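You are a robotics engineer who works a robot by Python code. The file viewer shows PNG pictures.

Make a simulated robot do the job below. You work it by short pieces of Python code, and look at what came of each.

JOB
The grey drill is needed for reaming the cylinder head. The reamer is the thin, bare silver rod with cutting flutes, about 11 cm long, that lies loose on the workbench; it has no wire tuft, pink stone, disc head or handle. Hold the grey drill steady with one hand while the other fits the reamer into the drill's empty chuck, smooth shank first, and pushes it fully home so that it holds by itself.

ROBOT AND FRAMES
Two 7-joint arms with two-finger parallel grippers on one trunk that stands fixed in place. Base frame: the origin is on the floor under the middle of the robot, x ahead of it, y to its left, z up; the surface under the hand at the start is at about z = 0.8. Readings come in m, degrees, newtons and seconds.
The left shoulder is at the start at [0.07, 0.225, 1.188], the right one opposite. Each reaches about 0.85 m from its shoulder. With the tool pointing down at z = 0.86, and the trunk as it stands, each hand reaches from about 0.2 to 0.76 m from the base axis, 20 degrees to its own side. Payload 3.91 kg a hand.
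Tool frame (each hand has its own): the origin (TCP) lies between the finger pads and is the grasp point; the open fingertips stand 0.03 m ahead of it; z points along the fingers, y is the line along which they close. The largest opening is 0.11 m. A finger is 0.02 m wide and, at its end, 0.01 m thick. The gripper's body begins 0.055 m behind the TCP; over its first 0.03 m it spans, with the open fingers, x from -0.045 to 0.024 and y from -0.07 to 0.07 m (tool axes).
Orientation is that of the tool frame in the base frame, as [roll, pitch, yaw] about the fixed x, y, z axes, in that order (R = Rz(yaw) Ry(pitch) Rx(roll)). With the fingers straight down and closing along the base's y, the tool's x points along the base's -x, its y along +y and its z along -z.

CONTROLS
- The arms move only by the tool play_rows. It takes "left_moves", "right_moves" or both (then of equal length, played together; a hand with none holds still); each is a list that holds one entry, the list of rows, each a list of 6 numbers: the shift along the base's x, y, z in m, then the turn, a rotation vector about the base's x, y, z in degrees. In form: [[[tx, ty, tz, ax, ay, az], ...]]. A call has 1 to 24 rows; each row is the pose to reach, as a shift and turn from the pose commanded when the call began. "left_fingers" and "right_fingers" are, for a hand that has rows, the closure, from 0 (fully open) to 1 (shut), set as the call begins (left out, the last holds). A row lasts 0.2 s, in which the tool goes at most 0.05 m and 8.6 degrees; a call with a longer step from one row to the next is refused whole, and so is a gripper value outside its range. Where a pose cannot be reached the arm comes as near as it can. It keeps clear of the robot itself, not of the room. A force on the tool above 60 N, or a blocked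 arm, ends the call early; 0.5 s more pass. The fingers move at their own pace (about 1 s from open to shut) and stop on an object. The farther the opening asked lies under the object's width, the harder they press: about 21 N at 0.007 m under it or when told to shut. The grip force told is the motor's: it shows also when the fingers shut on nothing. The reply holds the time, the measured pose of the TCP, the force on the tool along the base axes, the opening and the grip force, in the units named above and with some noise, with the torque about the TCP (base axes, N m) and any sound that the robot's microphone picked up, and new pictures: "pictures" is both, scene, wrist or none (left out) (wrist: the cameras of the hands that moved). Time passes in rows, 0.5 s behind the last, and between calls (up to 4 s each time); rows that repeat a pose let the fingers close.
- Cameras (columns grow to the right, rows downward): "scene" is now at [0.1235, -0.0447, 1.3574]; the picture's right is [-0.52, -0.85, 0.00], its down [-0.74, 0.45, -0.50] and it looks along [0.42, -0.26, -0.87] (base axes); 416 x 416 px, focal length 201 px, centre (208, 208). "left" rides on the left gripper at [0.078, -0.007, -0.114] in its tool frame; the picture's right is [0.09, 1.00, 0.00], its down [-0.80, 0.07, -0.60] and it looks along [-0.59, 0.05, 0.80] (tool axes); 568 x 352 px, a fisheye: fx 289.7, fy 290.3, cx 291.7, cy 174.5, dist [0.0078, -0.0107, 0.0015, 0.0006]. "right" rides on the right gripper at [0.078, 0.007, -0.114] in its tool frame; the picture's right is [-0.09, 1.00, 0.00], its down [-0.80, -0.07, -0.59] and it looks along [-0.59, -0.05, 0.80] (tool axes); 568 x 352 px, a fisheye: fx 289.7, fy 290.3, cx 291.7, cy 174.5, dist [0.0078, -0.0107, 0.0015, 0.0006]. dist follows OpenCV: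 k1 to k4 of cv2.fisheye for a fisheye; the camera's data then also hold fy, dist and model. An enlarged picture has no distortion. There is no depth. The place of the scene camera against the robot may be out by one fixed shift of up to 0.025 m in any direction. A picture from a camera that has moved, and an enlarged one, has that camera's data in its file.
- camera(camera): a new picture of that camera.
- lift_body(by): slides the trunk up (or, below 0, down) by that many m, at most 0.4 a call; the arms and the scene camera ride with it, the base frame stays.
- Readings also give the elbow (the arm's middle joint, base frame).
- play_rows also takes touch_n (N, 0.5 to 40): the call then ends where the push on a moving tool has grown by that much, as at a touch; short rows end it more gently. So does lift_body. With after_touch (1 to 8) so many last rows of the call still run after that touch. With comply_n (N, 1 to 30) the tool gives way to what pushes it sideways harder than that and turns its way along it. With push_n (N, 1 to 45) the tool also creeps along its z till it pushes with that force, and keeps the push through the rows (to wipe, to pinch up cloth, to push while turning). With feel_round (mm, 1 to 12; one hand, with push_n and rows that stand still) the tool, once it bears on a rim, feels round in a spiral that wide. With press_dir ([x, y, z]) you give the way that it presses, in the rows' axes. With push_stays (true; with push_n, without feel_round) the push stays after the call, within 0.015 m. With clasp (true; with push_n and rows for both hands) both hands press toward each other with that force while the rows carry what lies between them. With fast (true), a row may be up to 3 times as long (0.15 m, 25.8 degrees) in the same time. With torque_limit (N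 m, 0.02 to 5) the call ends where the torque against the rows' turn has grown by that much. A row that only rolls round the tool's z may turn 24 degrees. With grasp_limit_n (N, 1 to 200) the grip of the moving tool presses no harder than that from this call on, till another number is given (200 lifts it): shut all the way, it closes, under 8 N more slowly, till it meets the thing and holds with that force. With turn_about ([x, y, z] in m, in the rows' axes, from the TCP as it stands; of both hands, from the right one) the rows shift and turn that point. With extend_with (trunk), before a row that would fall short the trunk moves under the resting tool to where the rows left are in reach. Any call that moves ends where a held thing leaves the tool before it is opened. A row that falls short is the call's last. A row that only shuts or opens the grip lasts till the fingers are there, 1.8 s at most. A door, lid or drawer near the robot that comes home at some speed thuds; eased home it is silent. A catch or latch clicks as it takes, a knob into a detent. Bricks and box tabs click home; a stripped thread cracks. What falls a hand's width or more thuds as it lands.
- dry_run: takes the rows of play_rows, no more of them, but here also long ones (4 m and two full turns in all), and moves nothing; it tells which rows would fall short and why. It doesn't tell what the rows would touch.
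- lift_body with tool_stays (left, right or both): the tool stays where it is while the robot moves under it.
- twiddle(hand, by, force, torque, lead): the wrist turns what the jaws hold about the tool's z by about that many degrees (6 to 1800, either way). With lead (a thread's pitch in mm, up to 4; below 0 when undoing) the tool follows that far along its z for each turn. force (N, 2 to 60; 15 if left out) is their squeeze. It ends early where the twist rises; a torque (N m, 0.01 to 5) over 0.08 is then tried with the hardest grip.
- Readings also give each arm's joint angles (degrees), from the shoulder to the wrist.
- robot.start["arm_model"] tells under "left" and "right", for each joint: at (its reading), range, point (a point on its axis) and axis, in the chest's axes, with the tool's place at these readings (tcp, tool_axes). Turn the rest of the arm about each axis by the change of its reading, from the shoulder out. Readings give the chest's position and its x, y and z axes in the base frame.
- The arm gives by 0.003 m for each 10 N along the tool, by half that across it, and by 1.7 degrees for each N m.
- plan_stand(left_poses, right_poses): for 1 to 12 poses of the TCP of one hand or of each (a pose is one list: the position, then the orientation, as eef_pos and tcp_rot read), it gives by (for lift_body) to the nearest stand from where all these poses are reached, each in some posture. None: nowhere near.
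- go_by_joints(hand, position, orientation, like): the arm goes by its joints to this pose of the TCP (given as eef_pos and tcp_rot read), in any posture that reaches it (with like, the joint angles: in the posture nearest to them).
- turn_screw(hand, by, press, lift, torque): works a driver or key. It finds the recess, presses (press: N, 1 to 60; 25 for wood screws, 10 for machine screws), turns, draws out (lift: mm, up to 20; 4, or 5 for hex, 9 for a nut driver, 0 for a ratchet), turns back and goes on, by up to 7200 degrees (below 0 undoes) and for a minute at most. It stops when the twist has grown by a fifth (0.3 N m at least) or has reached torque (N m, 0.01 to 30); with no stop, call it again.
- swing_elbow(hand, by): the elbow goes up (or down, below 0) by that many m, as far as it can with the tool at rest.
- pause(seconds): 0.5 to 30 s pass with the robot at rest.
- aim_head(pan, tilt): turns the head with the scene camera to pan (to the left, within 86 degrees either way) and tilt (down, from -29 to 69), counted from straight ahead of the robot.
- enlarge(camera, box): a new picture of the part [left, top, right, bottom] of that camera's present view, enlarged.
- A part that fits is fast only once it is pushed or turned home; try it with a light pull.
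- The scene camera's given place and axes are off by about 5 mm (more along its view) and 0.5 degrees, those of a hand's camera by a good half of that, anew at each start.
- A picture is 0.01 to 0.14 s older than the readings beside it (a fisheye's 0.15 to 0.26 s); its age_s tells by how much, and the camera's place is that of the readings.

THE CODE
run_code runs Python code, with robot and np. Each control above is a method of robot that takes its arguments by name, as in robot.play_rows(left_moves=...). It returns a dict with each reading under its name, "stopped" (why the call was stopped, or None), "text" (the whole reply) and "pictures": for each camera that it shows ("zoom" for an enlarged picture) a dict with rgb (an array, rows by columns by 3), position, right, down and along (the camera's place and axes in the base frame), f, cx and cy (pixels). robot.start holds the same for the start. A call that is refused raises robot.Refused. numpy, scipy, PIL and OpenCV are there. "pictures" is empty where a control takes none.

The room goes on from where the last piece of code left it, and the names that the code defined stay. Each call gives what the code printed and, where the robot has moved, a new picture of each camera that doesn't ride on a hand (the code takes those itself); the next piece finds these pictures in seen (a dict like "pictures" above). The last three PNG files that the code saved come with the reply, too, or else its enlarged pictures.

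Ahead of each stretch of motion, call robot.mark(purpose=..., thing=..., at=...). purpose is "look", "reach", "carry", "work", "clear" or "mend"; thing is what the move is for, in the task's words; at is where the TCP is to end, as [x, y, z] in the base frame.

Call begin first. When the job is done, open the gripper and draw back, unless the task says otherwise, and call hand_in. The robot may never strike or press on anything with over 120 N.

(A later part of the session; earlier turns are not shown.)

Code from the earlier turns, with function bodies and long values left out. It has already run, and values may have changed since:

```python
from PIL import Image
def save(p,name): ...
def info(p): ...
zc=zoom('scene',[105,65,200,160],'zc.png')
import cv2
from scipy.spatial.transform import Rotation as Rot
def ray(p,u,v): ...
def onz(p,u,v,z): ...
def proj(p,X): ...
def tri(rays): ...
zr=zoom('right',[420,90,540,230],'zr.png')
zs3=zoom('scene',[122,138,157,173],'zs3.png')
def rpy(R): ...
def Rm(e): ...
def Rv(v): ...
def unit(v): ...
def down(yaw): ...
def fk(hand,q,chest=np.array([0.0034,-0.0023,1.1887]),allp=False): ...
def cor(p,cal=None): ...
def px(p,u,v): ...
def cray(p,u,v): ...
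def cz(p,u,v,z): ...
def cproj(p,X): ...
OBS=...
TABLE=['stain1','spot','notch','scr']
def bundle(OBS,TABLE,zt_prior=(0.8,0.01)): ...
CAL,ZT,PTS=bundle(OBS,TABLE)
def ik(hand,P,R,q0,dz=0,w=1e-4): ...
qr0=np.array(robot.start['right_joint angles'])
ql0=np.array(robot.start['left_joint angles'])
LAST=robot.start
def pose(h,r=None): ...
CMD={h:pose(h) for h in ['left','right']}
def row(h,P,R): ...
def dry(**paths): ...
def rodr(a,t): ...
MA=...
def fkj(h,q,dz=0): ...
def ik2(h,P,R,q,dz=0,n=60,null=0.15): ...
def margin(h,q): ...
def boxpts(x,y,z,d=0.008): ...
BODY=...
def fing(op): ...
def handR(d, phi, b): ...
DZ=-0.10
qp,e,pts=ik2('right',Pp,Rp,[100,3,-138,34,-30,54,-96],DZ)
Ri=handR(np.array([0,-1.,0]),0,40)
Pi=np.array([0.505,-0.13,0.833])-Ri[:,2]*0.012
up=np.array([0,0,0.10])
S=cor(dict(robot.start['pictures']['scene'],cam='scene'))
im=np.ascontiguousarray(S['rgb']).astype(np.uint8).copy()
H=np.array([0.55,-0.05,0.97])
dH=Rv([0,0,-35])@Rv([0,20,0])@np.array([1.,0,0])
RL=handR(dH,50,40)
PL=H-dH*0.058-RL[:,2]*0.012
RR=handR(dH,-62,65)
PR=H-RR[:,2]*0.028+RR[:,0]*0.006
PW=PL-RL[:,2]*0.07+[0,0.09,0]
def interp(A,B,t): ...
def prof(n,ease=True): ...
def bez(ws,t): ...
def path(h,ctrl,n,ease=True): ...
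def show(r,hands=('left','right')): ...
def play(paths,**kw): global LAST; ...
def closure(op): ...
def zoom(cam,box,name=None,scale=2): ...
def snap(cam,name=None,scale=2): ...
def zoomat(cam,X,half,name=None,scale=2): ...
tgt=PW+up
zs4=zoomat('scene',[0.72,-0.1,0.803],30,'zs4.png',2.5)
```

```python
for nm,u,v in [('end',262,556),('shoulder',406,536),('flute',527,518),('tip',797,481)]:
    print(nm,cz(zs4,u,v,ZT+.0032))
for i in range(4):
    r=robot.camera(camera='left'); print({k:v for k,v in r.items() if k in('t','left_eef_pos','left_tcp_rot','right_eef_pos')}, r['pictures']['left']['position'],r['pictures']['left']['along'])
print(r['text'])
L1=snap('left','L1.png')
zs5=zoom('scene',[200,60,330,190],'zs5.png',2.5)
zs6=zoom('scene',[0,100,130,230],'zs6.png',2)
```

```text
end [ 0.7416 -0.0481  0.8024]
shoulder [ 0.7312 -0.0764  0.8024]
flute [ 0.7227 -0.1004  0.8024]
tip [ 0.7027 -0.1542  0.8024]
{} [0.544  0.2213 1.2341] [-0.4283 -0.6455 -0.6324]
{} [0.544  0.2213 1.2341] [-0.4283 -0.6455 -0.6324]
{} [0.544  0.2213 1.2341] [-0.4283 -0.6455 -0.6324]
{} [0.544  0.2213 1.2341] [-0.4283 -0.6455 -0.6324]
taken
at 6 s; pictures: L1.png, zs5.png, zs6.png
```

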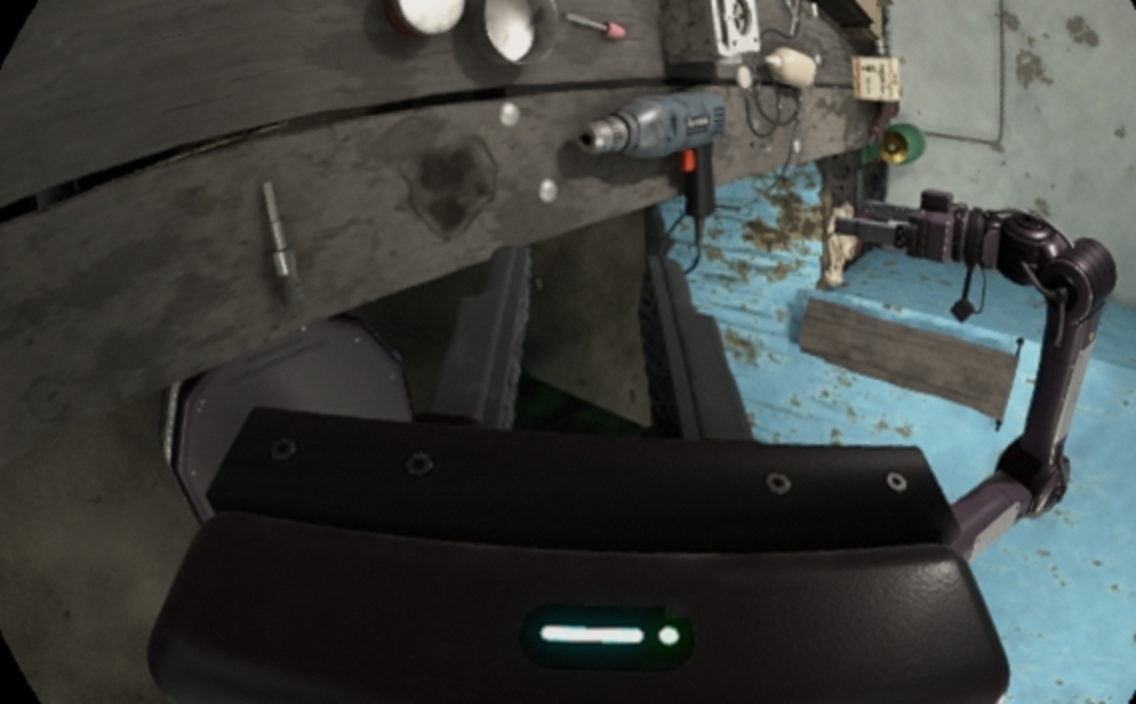

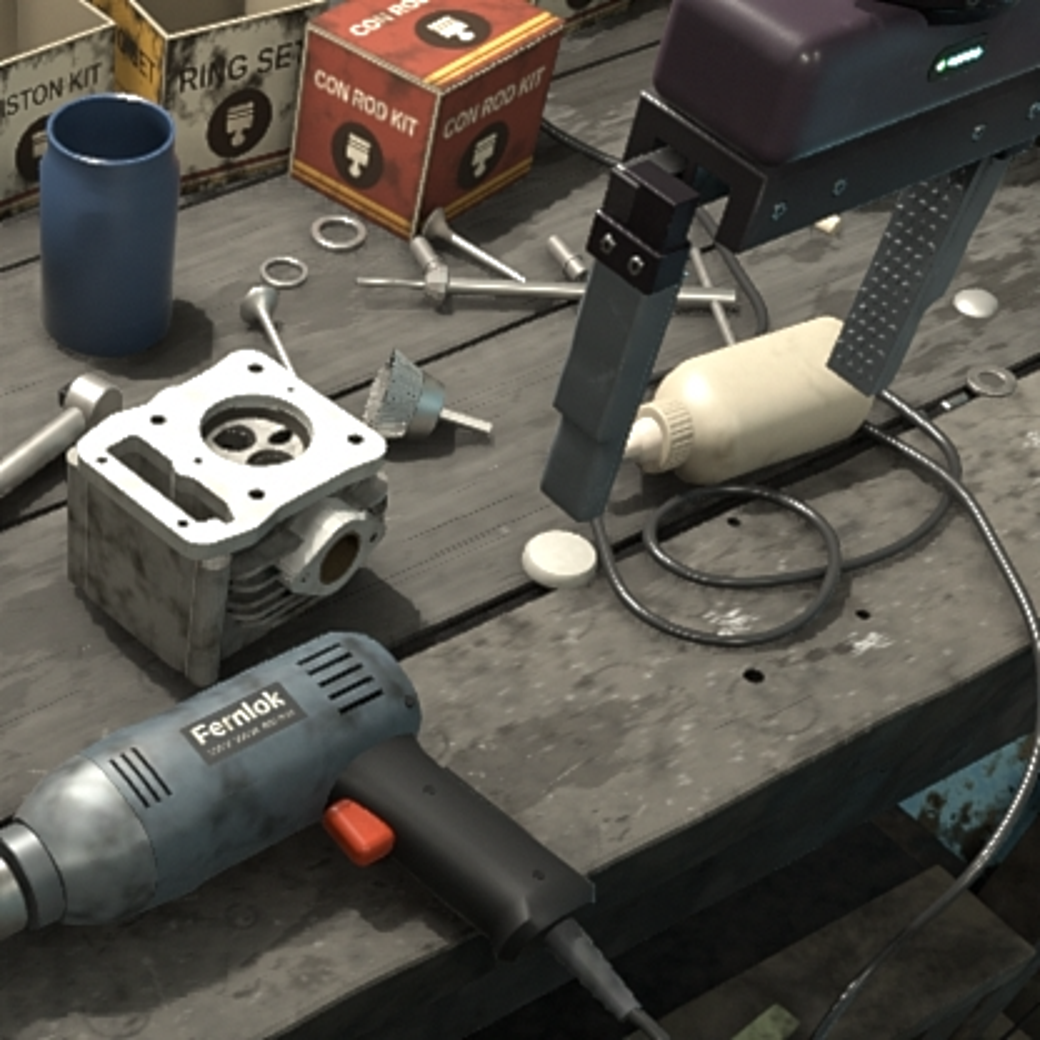

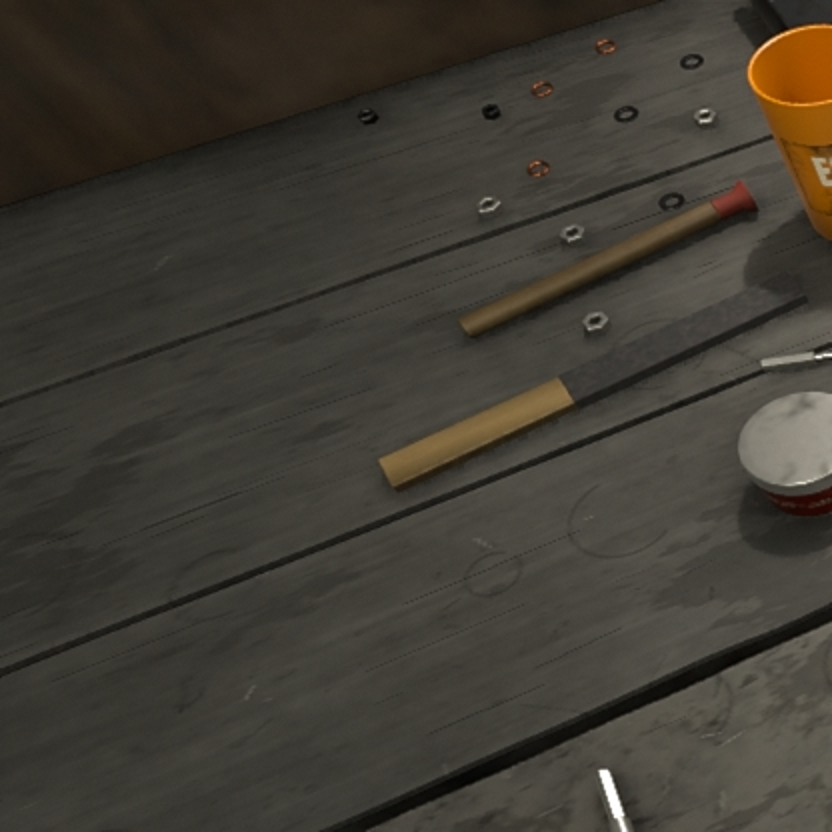

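```python
zl3=zoom('left',[235,25,365,125],'zl3.png')
zl4=zoom('left',[280,45,330,95],'zl4.png')
SE=np.array([0.7416,-0.0481,0.8024]); ax=unit([0.7416-0.7027,0.1542-0.0481,0]); DZ=-0.12
Rp=handR(ax,0,65); g=SE-ax*0.022; g[2]=0.8; Pp=g-Rp[:,2]*0.03+Rp[:,0]*0.01
Ppre=Pp-Rp[:,2]*0.07
print(Pp,Ppre)
rng=np.random.default_rng(0); sols=[]
for k in range(60):
    q0=rng.uniform(MA['right'][3][:,0],MA['right'][3][:,1])*0.8
    q,e,pts=ik2('right',Ppre,Rp,q0,DZ,80,null=0.03)
    if e<1e-4 and not any(np.abs(q-s).max()<8 for s in sols):
        sols.append(q)
        Ps=np.array([fkj('right',qr0+(q-qr0)*t)[0] for t in np.linspace(0,1,21)])
        dl=unit(Ps[-1]-Ps[0]); dev=np.linalg.norm(np.cross(Ps-Ps[0],dl),axis=1).max()
        print(q.round().astype(int),'elbow',pts[3],'dev %.3f zmin %.3f'%(dev,Ps[:,2].min()),'marg %d'%margin('right',q))
```

```text
[ 0.7328 -0.0722  0.8314] [ 0.7226 -0.0999  0.8949]
[ 104    3 -131   29  -51   57 -112] elbow [ 0.3668 -0.2279  1.1258] dev 0.217 zmin 0.821 marg 15
[ 81 -14  19  23  57 -91  62] elbow [ 0.3644 -0.1593  1.0367] dev 0.381 zmin 0.961 marg 8
[ 111    6 -146   43  -21   59  -85] elbow [ 0.3578 -0.2488  1.1566] dev 0.203 zmin 0.834 marg 0
[  68  -14   14   43   23 -100   94] elbow [ 0.3516 -0.1592  0.9743] dev 0.329 zmin 0.970 marg 9
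[ 75 -14  14  33  47 -97  73] elbow [ 0.3595 -0.158   1.0055] dev 0.361 zmin 0.965 marg 8
[ 109    6 -141   40  -31   58  -94] elbow [ 0.3603 -0.2466  1.149 ] dev 0.203 zmin 0.834 marg 6
[ 72  -9  28  35 -44 -98 151] elbow [ 0.3608 -0.187   0.9879] dev 0.278 zmin 0.966 marg 13
[  67  -14   19   46    0 -101  113] elbow [ 0.3492 -0.1614  0.9656] dev 0.307 zmin 0.972 marg 9
[ 80  -2  21  17 -61 -87 168] elbow [ 0.3713 -0.222   1.0301] dev 0.271 zmin 0.958 marg 4
[ 87 -13  27  13  62 -83  56] elbow [ 0.3673 -0.1668  1.0667] dev 0.395 zmin 0.958 marg 9
[ 70 -11  27  39 -34 -99 142] elbow [ 0.3564 -0.1769  0.978 ] dev 0.283 zmin 0.969 marg 11
at 6 s; pictures: zl3.png, zl4.png
```

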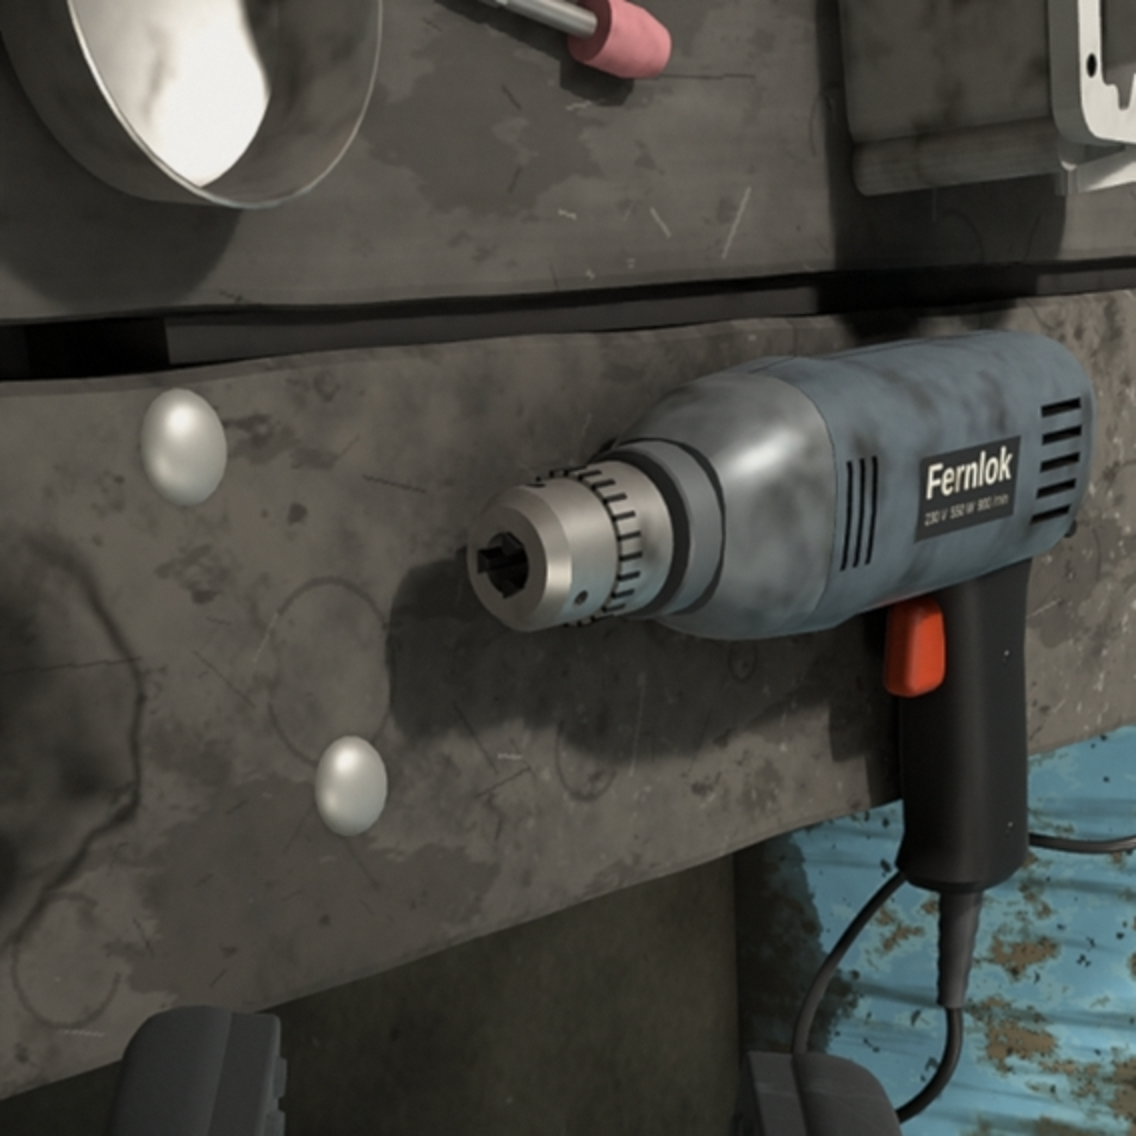

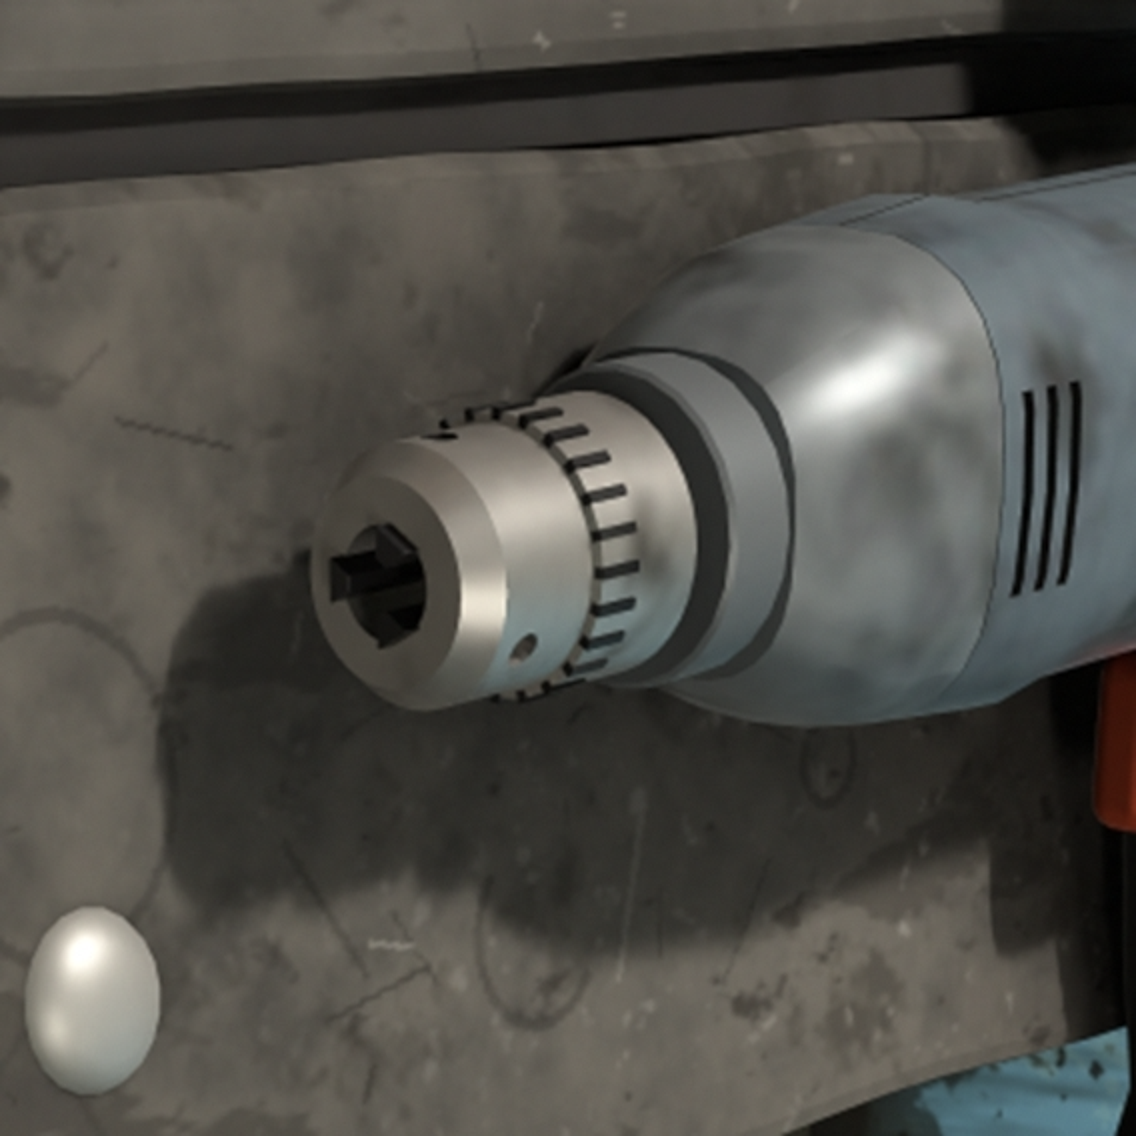

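```python
for P in [[0.48,-0.38,1.06],[0.52,-0.33,1.06],[0.56,-0.30,1.06],[0.60,-0.25,1.06],[0.52,-0.33,1.10],[0.56,-0.30,1.10]]:
  for nm,R in [('fin',Rp),('y0',Rv([12,0,0])@down(0)),('y300',Rv([8,0,0])@down(300))]:
    q,e,pts=ik2('right',np.array(P),R,[90,60,-95,85,-70,35,{'fin':-130,'y0':-60,'y300':0}[nm]],0,80,null=0.0)
    F=[fkj('right',qr0+(q-qr0)*t) for t in np.linspace(0,1,21)]; Ps=np.array([f[0] for f in F])
    dl=unit(Ps[-1]-Ps[0]); dev=np.linalg.norm(np.cross(Ps-Ps[0],dl),axis=1).max()
    low=min((np.vstack([BODY,fing(.11)])@f[1].T+f[0])[:,2].min() for f in F)
    print(P,nm,q.round().astype(int),'e %.4f'%e,'elbow',pts[3],'dev %.3f zmin %.3f low %.3f'%(dev,Ps[:,2].min(),low),'marg %d'%margin('right',q))
```

```text
[0.48, -0.38, 1.06] fin [ 133   73 -121   92  -84   32 -139] e 0.0009 elbow [ 0.1549 -0.5088  1.247 ] dev 0.065 zmin 0.996 low 0.936 marg 0
[0.48, -0.38, 1.06] y0 [ 142   58 -138   90  -84   36  -67] e 0.0000 elbow [ 0.1889 -0.474   1.3091] dev 0.105 zmin 0.963 low 0.925 marg 0
[0.48, -0.38, 1.06] y300 [ 143   56 -139   91  -84   34   -5] e 0.0000 elbow [ 0.1916 -0.4689  1.3164] dev 0.109 zmin 0.960 low 0.911 marg 0
[0.52, -0.33, 1.06] fin [ 114   66 -101   88  -84   28 -133] e 0.0000 elbow [ 0.2023 -0.492   1.2397] dev 0.066 zmin 0.993 low 0.934 marg 0
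[0.52, -0.33, 1.06] y0 [ 130   51 -126   84  -84   35  -62] e 0.0000 elbow [ 0.234  -0.4495  1.3051] dev 0.106 zmin 0.959 low 0.923 marg 0
[0.52, -0.33, 1.06] y300 [ 131   49 -128   85  -84   33    0] e 0.0000 elbow [ 0.237  -0.4424  1.3136] dev 0.111 zmin 0.955 low 0.903 marg 0
[0.56, -0.3, 1.06] fin [ 108   57  -95   80  -84   26 -133] e 0.0000 elbow [ 0.2439 -0.4672  1.2399] dev 0.078 zmin 0.982 low 0.921 marg 0
[0.56, -0.3, 1.06] y0 [ 123   42 -121   74  -84   36  -62] e 0.0000 elbow [ 0.2728 -0.4159  1.3043] dev 0.119 zmin 0.945 low 0.908 marg 0
[0.56, -0.3, 1.06] y300 [ 125   40 -124   75  -84   35   -1] e 0.0000 elbow [ 0.2754 -0.4077  1.3124] dev 0.125 zmin 0.940 low 0.886 marg 0
[0.6, -0.25, 1.06] fin [ 107   46  -95   72  -82   26 -130] e 0.0000 elbow [ 0.2852 -0.4296  1.247 ] dev 0.095 zmin 0.966 low 0.904 marg 2
[0.6, -0.25, 1.06] y0 [ 118   31 -119   62  -84   38  -62] e 0.0000 elbow [ 0.3121 -0.3653  1.3015] dev 0.137 zmin 0.925 low 0.886 marg 0
[0.6, -0.25, 1.06] y300 [ 119   29 -121   62  -84   37   -1] e 0.0000 elbow [ 0.3139 -0.3551  1.3091] dev 0.144 zmin 0.920 low 0.862 marg 0
[0.52, -0.33, 1.1] fin [ 128   62 -113   87  -84   34 -133] e 0.0000 elbow [ 0.1998 -0.4837  1.274 ] dev 0.073 zmin 1.001 low 0.942 marg 0
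[0.52, -0.33, 1.1] y0 [ 138   46 -134   82  -84   42  -63] e 0.0000 elbow [ 0.2284 -0.4327  1.3377] dev 0.124 zmin 0.966 low 0.925 marg 0
[0.52, -0.33, 1.1] y300 [ 139   44 -135   83  -84   41   -2] e 0.0000 elbow [ 0.2306 -0.4249  1.3456] dev 0.131 zmin 0.962 low 0.907 marg 0
[0.56, -0.3, 1.1] fin [ 119   54 -105   78  -84   33 -132] e 0.0000 elbow [ 0.2412 -0.4585  1.2743] dev 0.083 zmin 0.990 low 0.931 marg 0
[0.56, -0.3, 1.1] y0 [ 131   38 -129   71  -84   44  -64] e 0.0000 elbow [ 0.2671 -0.3981  1.3362] dev 0.137 zmin 0.951 low 0.909 marg 0
[0.56, -0.3, 1.1] y300 [ 132   36 -131   72  -84   43   -3] e 0.0000 elbow [ 0.2689 -0.3891  1.3435] dev 0.144 zmin 0.946 low 0.889 marg 0
at 6 s; pictures: none, as the robot has not moved
```

```python
Pm=np.array([0.57,-0.26,1.07])
q,e,pts=ik2('right',Pm,Rp,[92,52,-80,80,-70,22,-135],0,80,null=0.0)
F=[fkj('right',qr0+(q-qr0)*t) for t in np.linspace(0,1,21)]
print(q,e,min((np.vstack([BODY,fing(.11)])@f[1].T+f[0])[:,2].min() for f in F), min(f[0][2] for f in F))
robot.mark(purpose='reach',thing='reamer',at=[float(a) for a in Pp])
try:
    r=robot.go_by_joints(hand='right',position=[float(a) for a in Pm],orientation=[float(a) for a in rpy(Rp)],like=[float(a) for a in q])
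    LAST=r; CMD['right']=(Pm,Rp); show(r)
except robot.Refused as ex: print('refused',ex)
```

```text
[ 106.8456   52.3921  -91.4535   79.957   -84.       24.5671 -127.744 ] 7.475666392929823e-07 0.9228497338553937 0.9828513457859313
t 11.7 stopped None chest [0.0041, 0.0007, 1.1883]
left [0.4887, 0.1335, 1.1461] [132.4, -14.2, 2.0] F [0.1, 0.2, -0.5] T [0.0, 0.01, -0.01] op 0.0317 0.0 q [104.6, 66.2, -81.4, 111.6, -58.5, 32.5, -29.9] el [0.2031, 0.4902, 1.2267]
   err mm [-0.9535  1.9536  2.9414] deg [ 0.3033 -0.1334 -0.1491]
right [0.5685, -0.2603, 1.0696] [-180.0, -24.9, 69.8] F [0.0, -0.1, 0.1] T [0.03, 0.0, -0.01] op 0.1099 0.0 q [112.6, 52.9, -100.2, 82.1, -79.3, 28.0, -125.8] el [0.2539, -0.4514, 1.2597]
   err mm [-1.5 -0.3 -0.4] deg [-0.0939  0.0345 -0.0653]
at 12 s; pictures: scene
```

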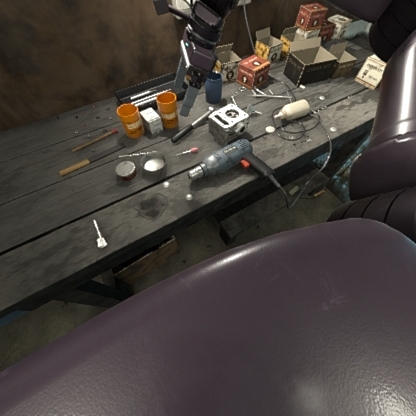

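```python
R1=snap('right','R1.png')
for dz in [0.10,0.12,0.15]:
    up=np.array([0,0,dz])
    print(dz,dry(right=[(Ppre+up,Rp),(Pp+up+[0.004,0,-0.004],Rp),(Ppre+up,Rp),(PR+up,RR),(PR+up-RR[:,2]*0.08,RR),(np.array([0.505,-0.345,0.93])+up,down(270)),(np.array([0.505,-0.345,0.84])+up,down(270))]))
zr3=zoomat('right',[0.5,-0.25,0.83],70,'zr3.png')
zr4=zoomat('right',[0.68,-0.17,0.81],70,'zr4.png')
```

```text
0.1 every row is in reach
0.12 every row is in reach
0.15 every row is in reach
at 12 s; pictures: scene, R1.png, zr3.png, zr4.png
```

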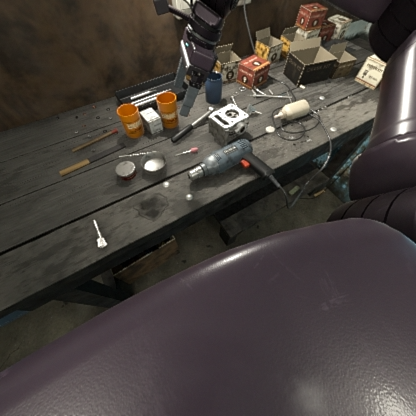

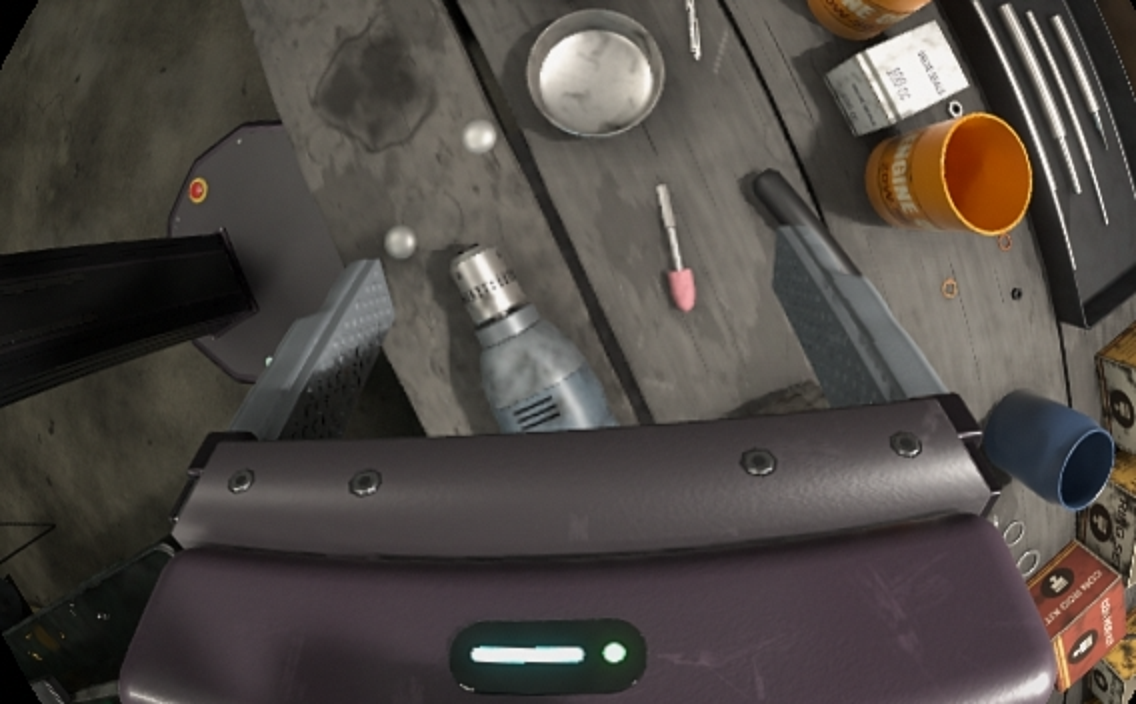

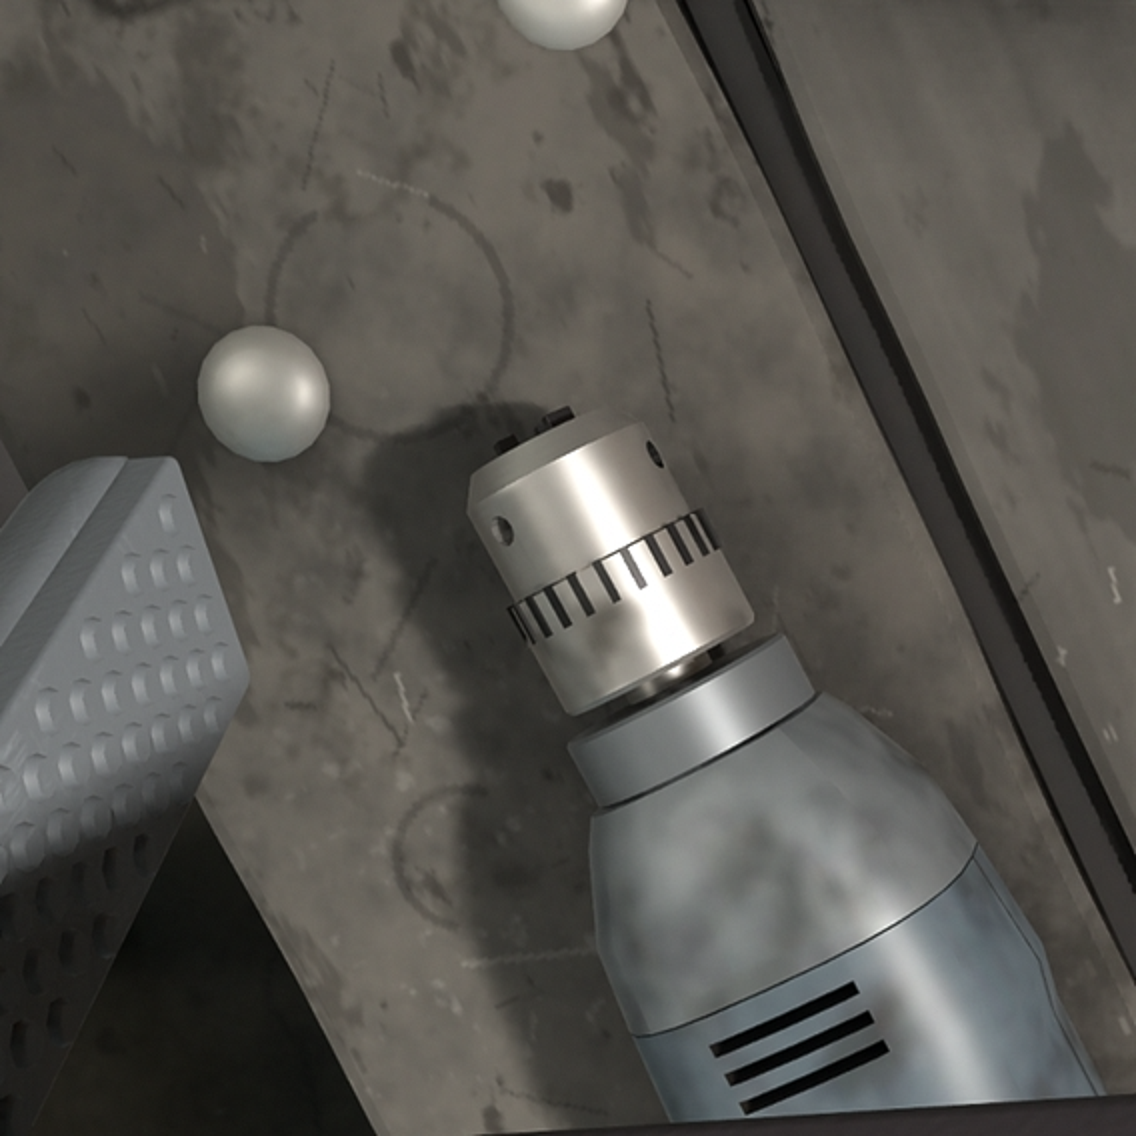

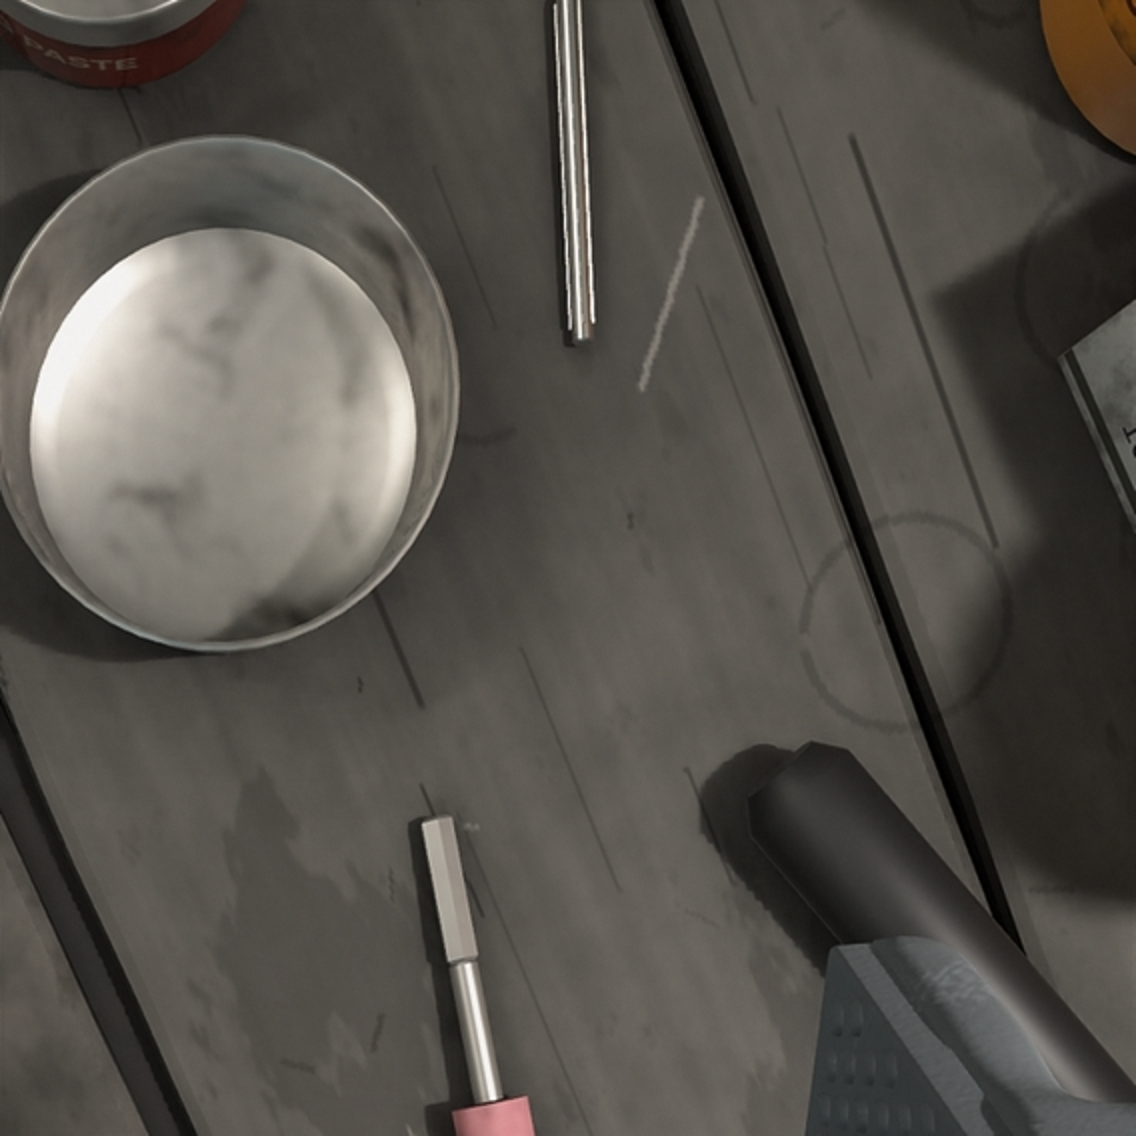

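```python
up=np.array([0,0,0.12])
r=play({'right':path('right',[(Ppre+up,Rp)],8)},right_fingers=closure(0.022))
R2=snap('right','R2.png')
zr5=zoomat('right',[0.725,-0.095,0.803],75,'zr5.png')
zr6=zoomat('right',[0.82,-0.16,0.86],90,'zr6.png')
```

```text
t 13.8 stopped None chest [0.0058, 0.0017, 1.1895]
right [0.7256, -0.099, 1.0152] [-179.9, -24.9, 69.9] F [0.3, 0.2, -0.3] T [0.0, -0.01, 0.03] op 0.0218 0.1 q [101.9, 0.6, -128.9, 21.8, -58.4, 57.1, -120.0] el [0.3661, -0.2139, 1.2364]
   err mm [3.001  0.9253 0.343 ] deg [-0.0627  0.1195  0.0769]
  | right joints allow a turn about the tool's z of: [290.0, -80.0]
at 14 s; pictures: scene, R2.png, zr5.png, zr6.png
```

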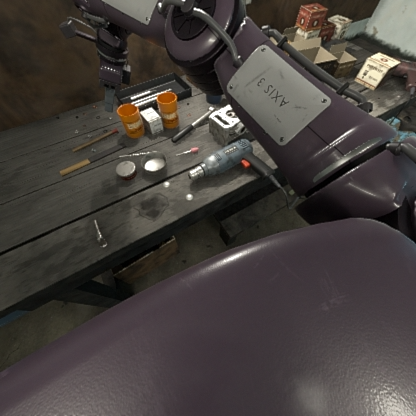

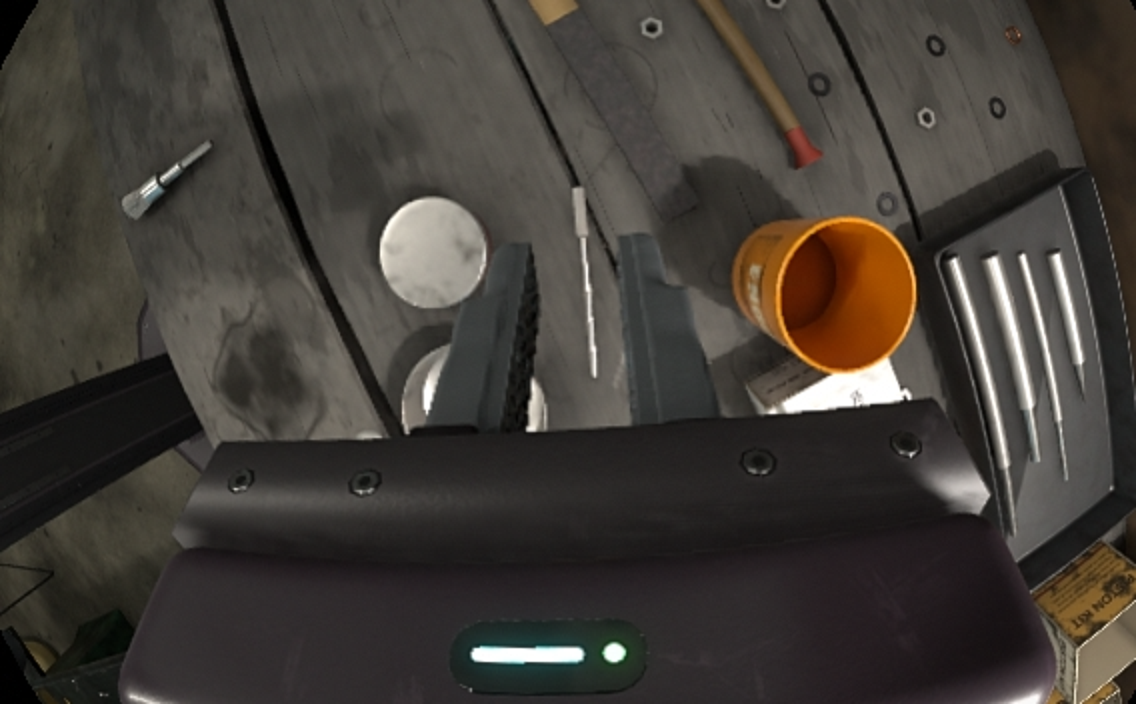

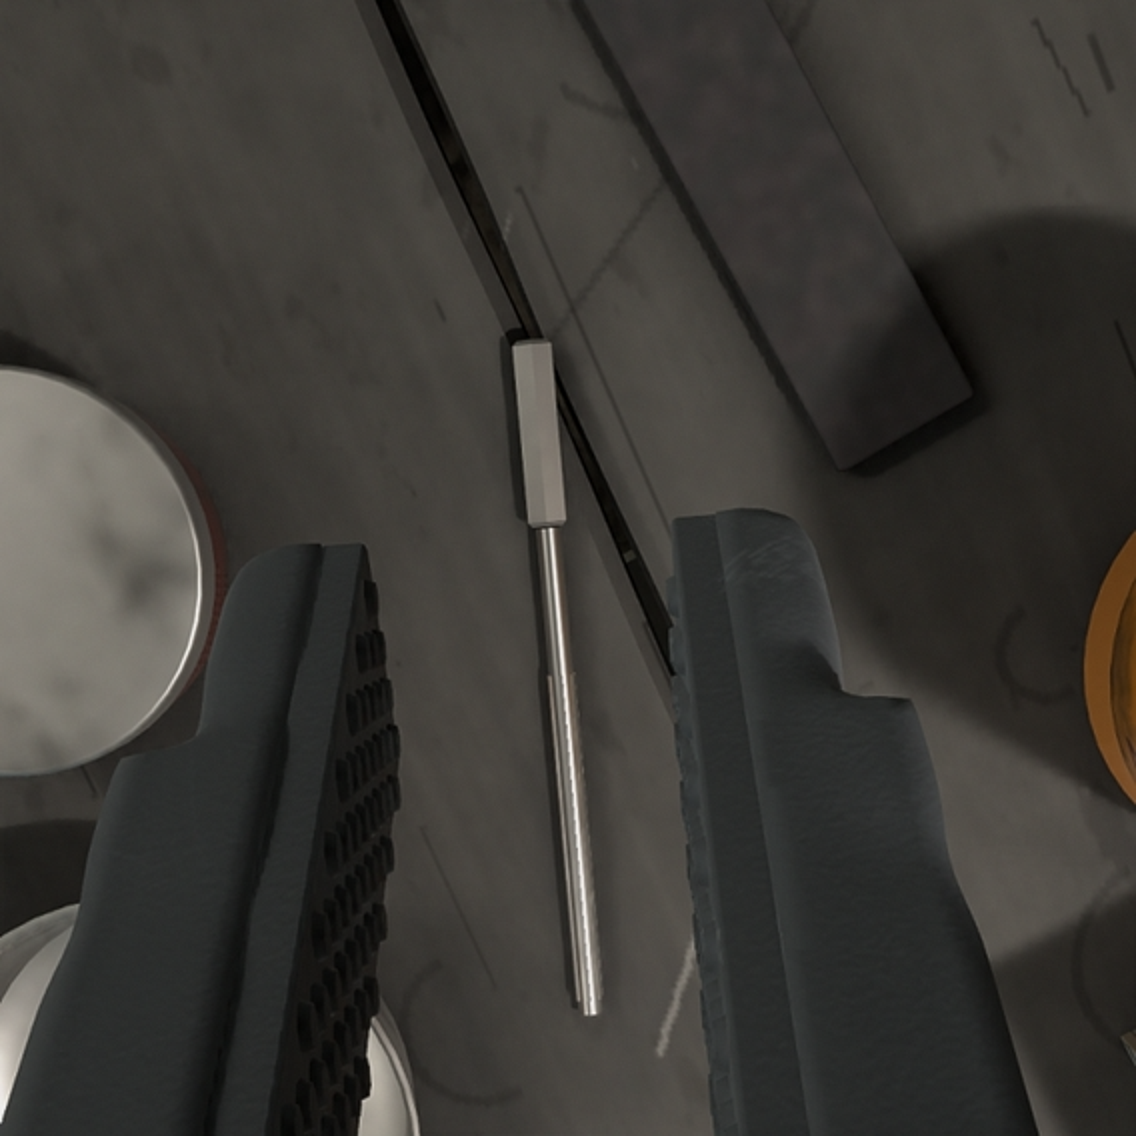

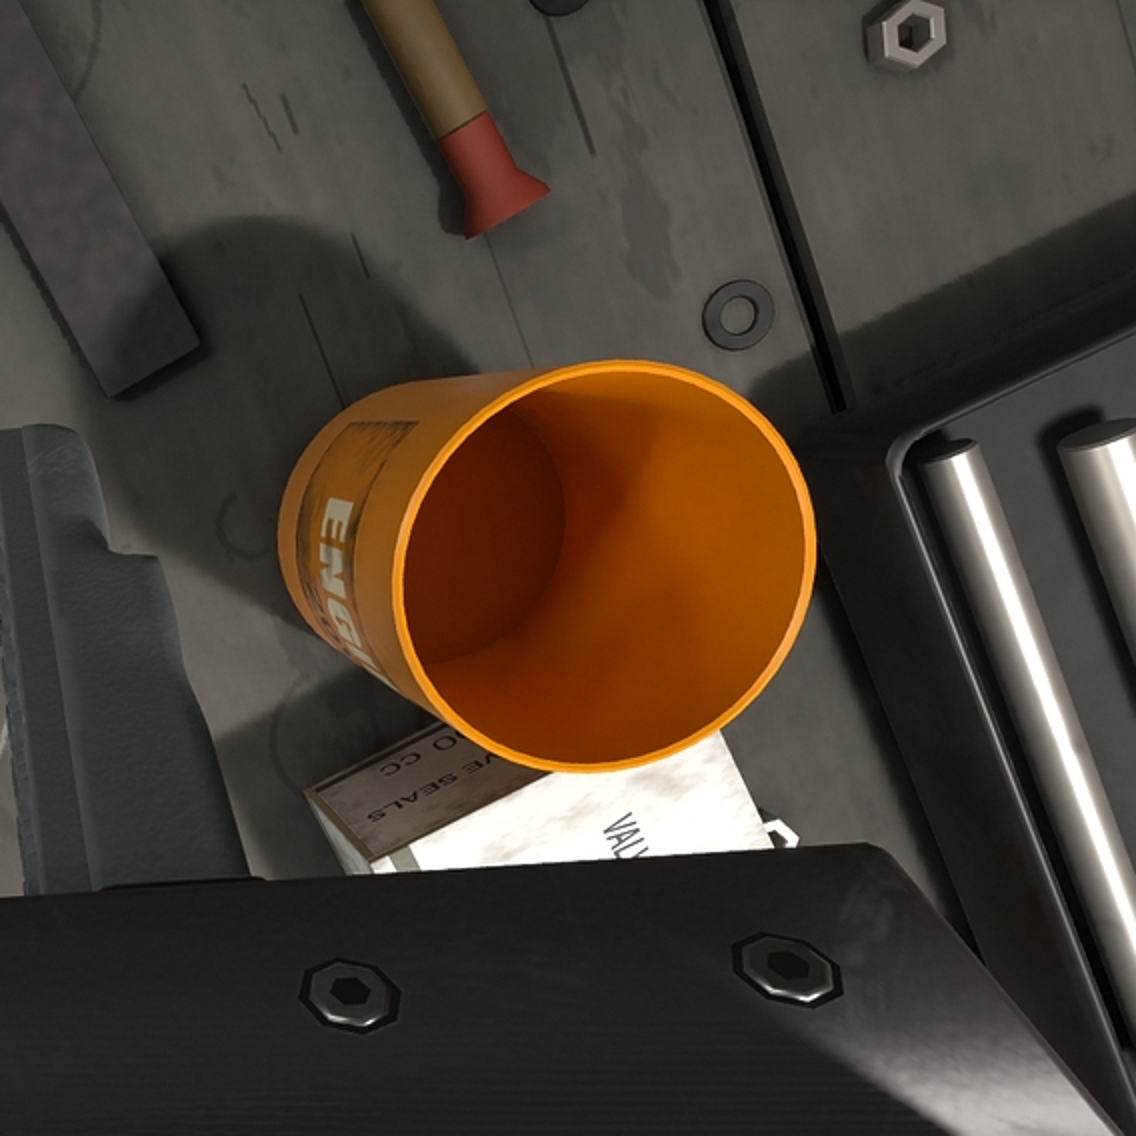

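```python
OBS.pop('notch'); TABLE.remove('notch')
OBS['dome1']+=[(zl3,351,786),(zl4,93,1000),(zr3,264,393)]
OBS['dome2']+=[(zl3,184,446)]
OBS['key']+=[(zl4,523,647),(zr3,502,530)]
OBS['labA']+=[(zl3,1012,515)];OBS['labB']+=[(zl3,1021,436)];OBS['labC']+=[(zl3,915,541)];OBS['labD']+=[(zl3,920,455)]
OBS['scr']+=[(zl3,736,223)]
OBS['spot2']=[(zl3,296,513),(zr3,557,194),(zr,419,359)]
OBS['scA']=[(zs4,695,422),(zr4,701,198),(zs3,517,269)]
OBS['scB']=[(zs4,854,441),(zr4,641,391),(zr5,660,1056),(zs3,736,297)]
OBS['rend']=[(zs4,262,556),(zr5,532,341)]
OBS['rsh']=[(zs4,406,536),(zr5,546,527)]
OBS['rfl']=[(zs4,527,518),(zr5,561,673)]
OBS['rtip']=[(zr4,583,341),(zr5,590,1016)]
OBS['fileA']=[(zs4,383,365),(zr5,842,467)]
OBS['boxA']=[(zs4,838,184),(zr6,304,790),(zr4,1059,358)]
OBS['washer']=[(zc,24,391),(zr6,738,315)]
OBS['stoneend']=[(zc,614,795),(zr4,437,817)]
TABLE+=['spot2','scA','scB','boxA']
CAL,ZT,PTS=bundle(OBS,TABLE)
def circ(P):
    P=np.array(P)[:,:2]; A=np.c_[2*P,np.ones(len(P))]; s=np.linalg.lstsq(A,(P**2).sum(1),rcond=None)[0]; return s[:2],np.sqrt(s[2]+s[:2]@s[:2])
for h in [0.88,0.89,0.90,0.91]:
    print(h,circ([cz(zr6,u,v,h) for u,v in [(392,585),(620,360),(816,540),(590,772)]]),circ([cz(zc,u,v,h) for u,v in [(101,405),(200,340),(281,385),(180,451)]]))
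```

```text
dome1 [ 0.4491 -0.1849  0.8028] [0.16, 0.66, 1.24, 0.31, 0.53, 0.07, 0.15, 0.28]
dome2 [ 0.5334 -0.143   0.8054] [0.38, 1.12, 0.82, 0.57]
key [ 0.4894 -0.2278  0.8478] [0.25, 1.05, 1.06, 0.46, 1.09]
screw1 [ 0.4442 -0.4406  0.8422] [0.52, 1.25, 0.61]
screw2 [ 0.3875 -0.4549  0.8329] [0.3, 0.59]
labA [ 0.4897 -0.4063  0.8639] [0.09, 1.12, 0.7, 0.39]
labB [ 0.5113 -0.4058  0.8674] [0.57, 1.25, 0.24, 0.19]
labC [ 0.4886 -0.3543  0.8642] [0.56, 0.62, 0.38]
labD [ 0.5108 -0.3545  0.8661] [0.41, 0.41, 0.19]
pink [ 0.6127 -0.3158  0.8145] [1.06, 2.45, 0.57]
brush [0.5107 0.0963 0.8311] [0.2, 0.31]
stain1 [ 0.4308 -0.0526  0.8044] [0.81, 1.34]
spot [0.4356 0.0035 0.8043] [0.58, 0.98]
scr [ 0.5753 -0.3586  0.8039] [1.78, 1.43, 1.32]
spot2 [ 0.5156 -0.1762  0.804 ] [0.45, 0.46, 0.72]
scA [ 0.7265 -0.1444  0.8047] [1.09, 0.9, 1.3]
scB [ 0.7037 -0.1709  0.804 ] [1.19, 1.13, 1.31, 0.92]
rend [ 0.7356 -0.0486  0.8103] [1.49, 0.64]
rsh [ 0.7251 -0.0767  0.8095] [1.5, 0.66]
rfl [ 0.7171 -0.1002  0.8083] [1.99, 0.88]
rtip [ 0.6958 -0.1579  0.8032] [0.04, 0.04]
fileA [ 0.7736 -0.0889  0.8116] [3.06, 1.28]
boxA [ 0.7801 -0.2008  0.8039] [1.46, 0.95, 1.15]
washer [ 0.8583 -0.1082  0.9158] [12.87, 4.49]
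stoneend [ 0.6336 -0.2295  0.8056] [0.71, 0.38]
{'scene': array([ 0.0201, -0.0021, -0.0046, -0.0132, -0.0106,  0.0125]), 'left': array([ 0.0032,  0.0023, -0.0074,  0.0072, -0.0114,  0.0162]), 'right': array([-0.0048, -0.0094, -0.0024, -0.0219,  0.0119,  0.0071])} 0.8041680459260127 338.7736558130477
0.88 (array([ 0.8395, -0.1546]), np.float64(0.0400174960288707)) (array([ 0.8703, -0.1591]), np.float64(0.03821574487481536))
0.89 (array([ 0.8358, -0.1515]), np.float64(0.03855252077300071)) (array([ 0.8546, -0.1571]), np.float64(0.03742354454164112))
0.9 (array([ 0.8321, -0.1484]), np.float64(0.037087545517138616)) (array([ 0.8389, -0.1551]), np.float64(0.03663134420845605))
0.91 (array([ 0.8284, -0.1453]), np.float64(0.03562257026127915)) (array([ 0.8232, -0.1531]), np.float64(0.035839143875281115))
at 14 s; pictures: none, as the robot has not moved
```

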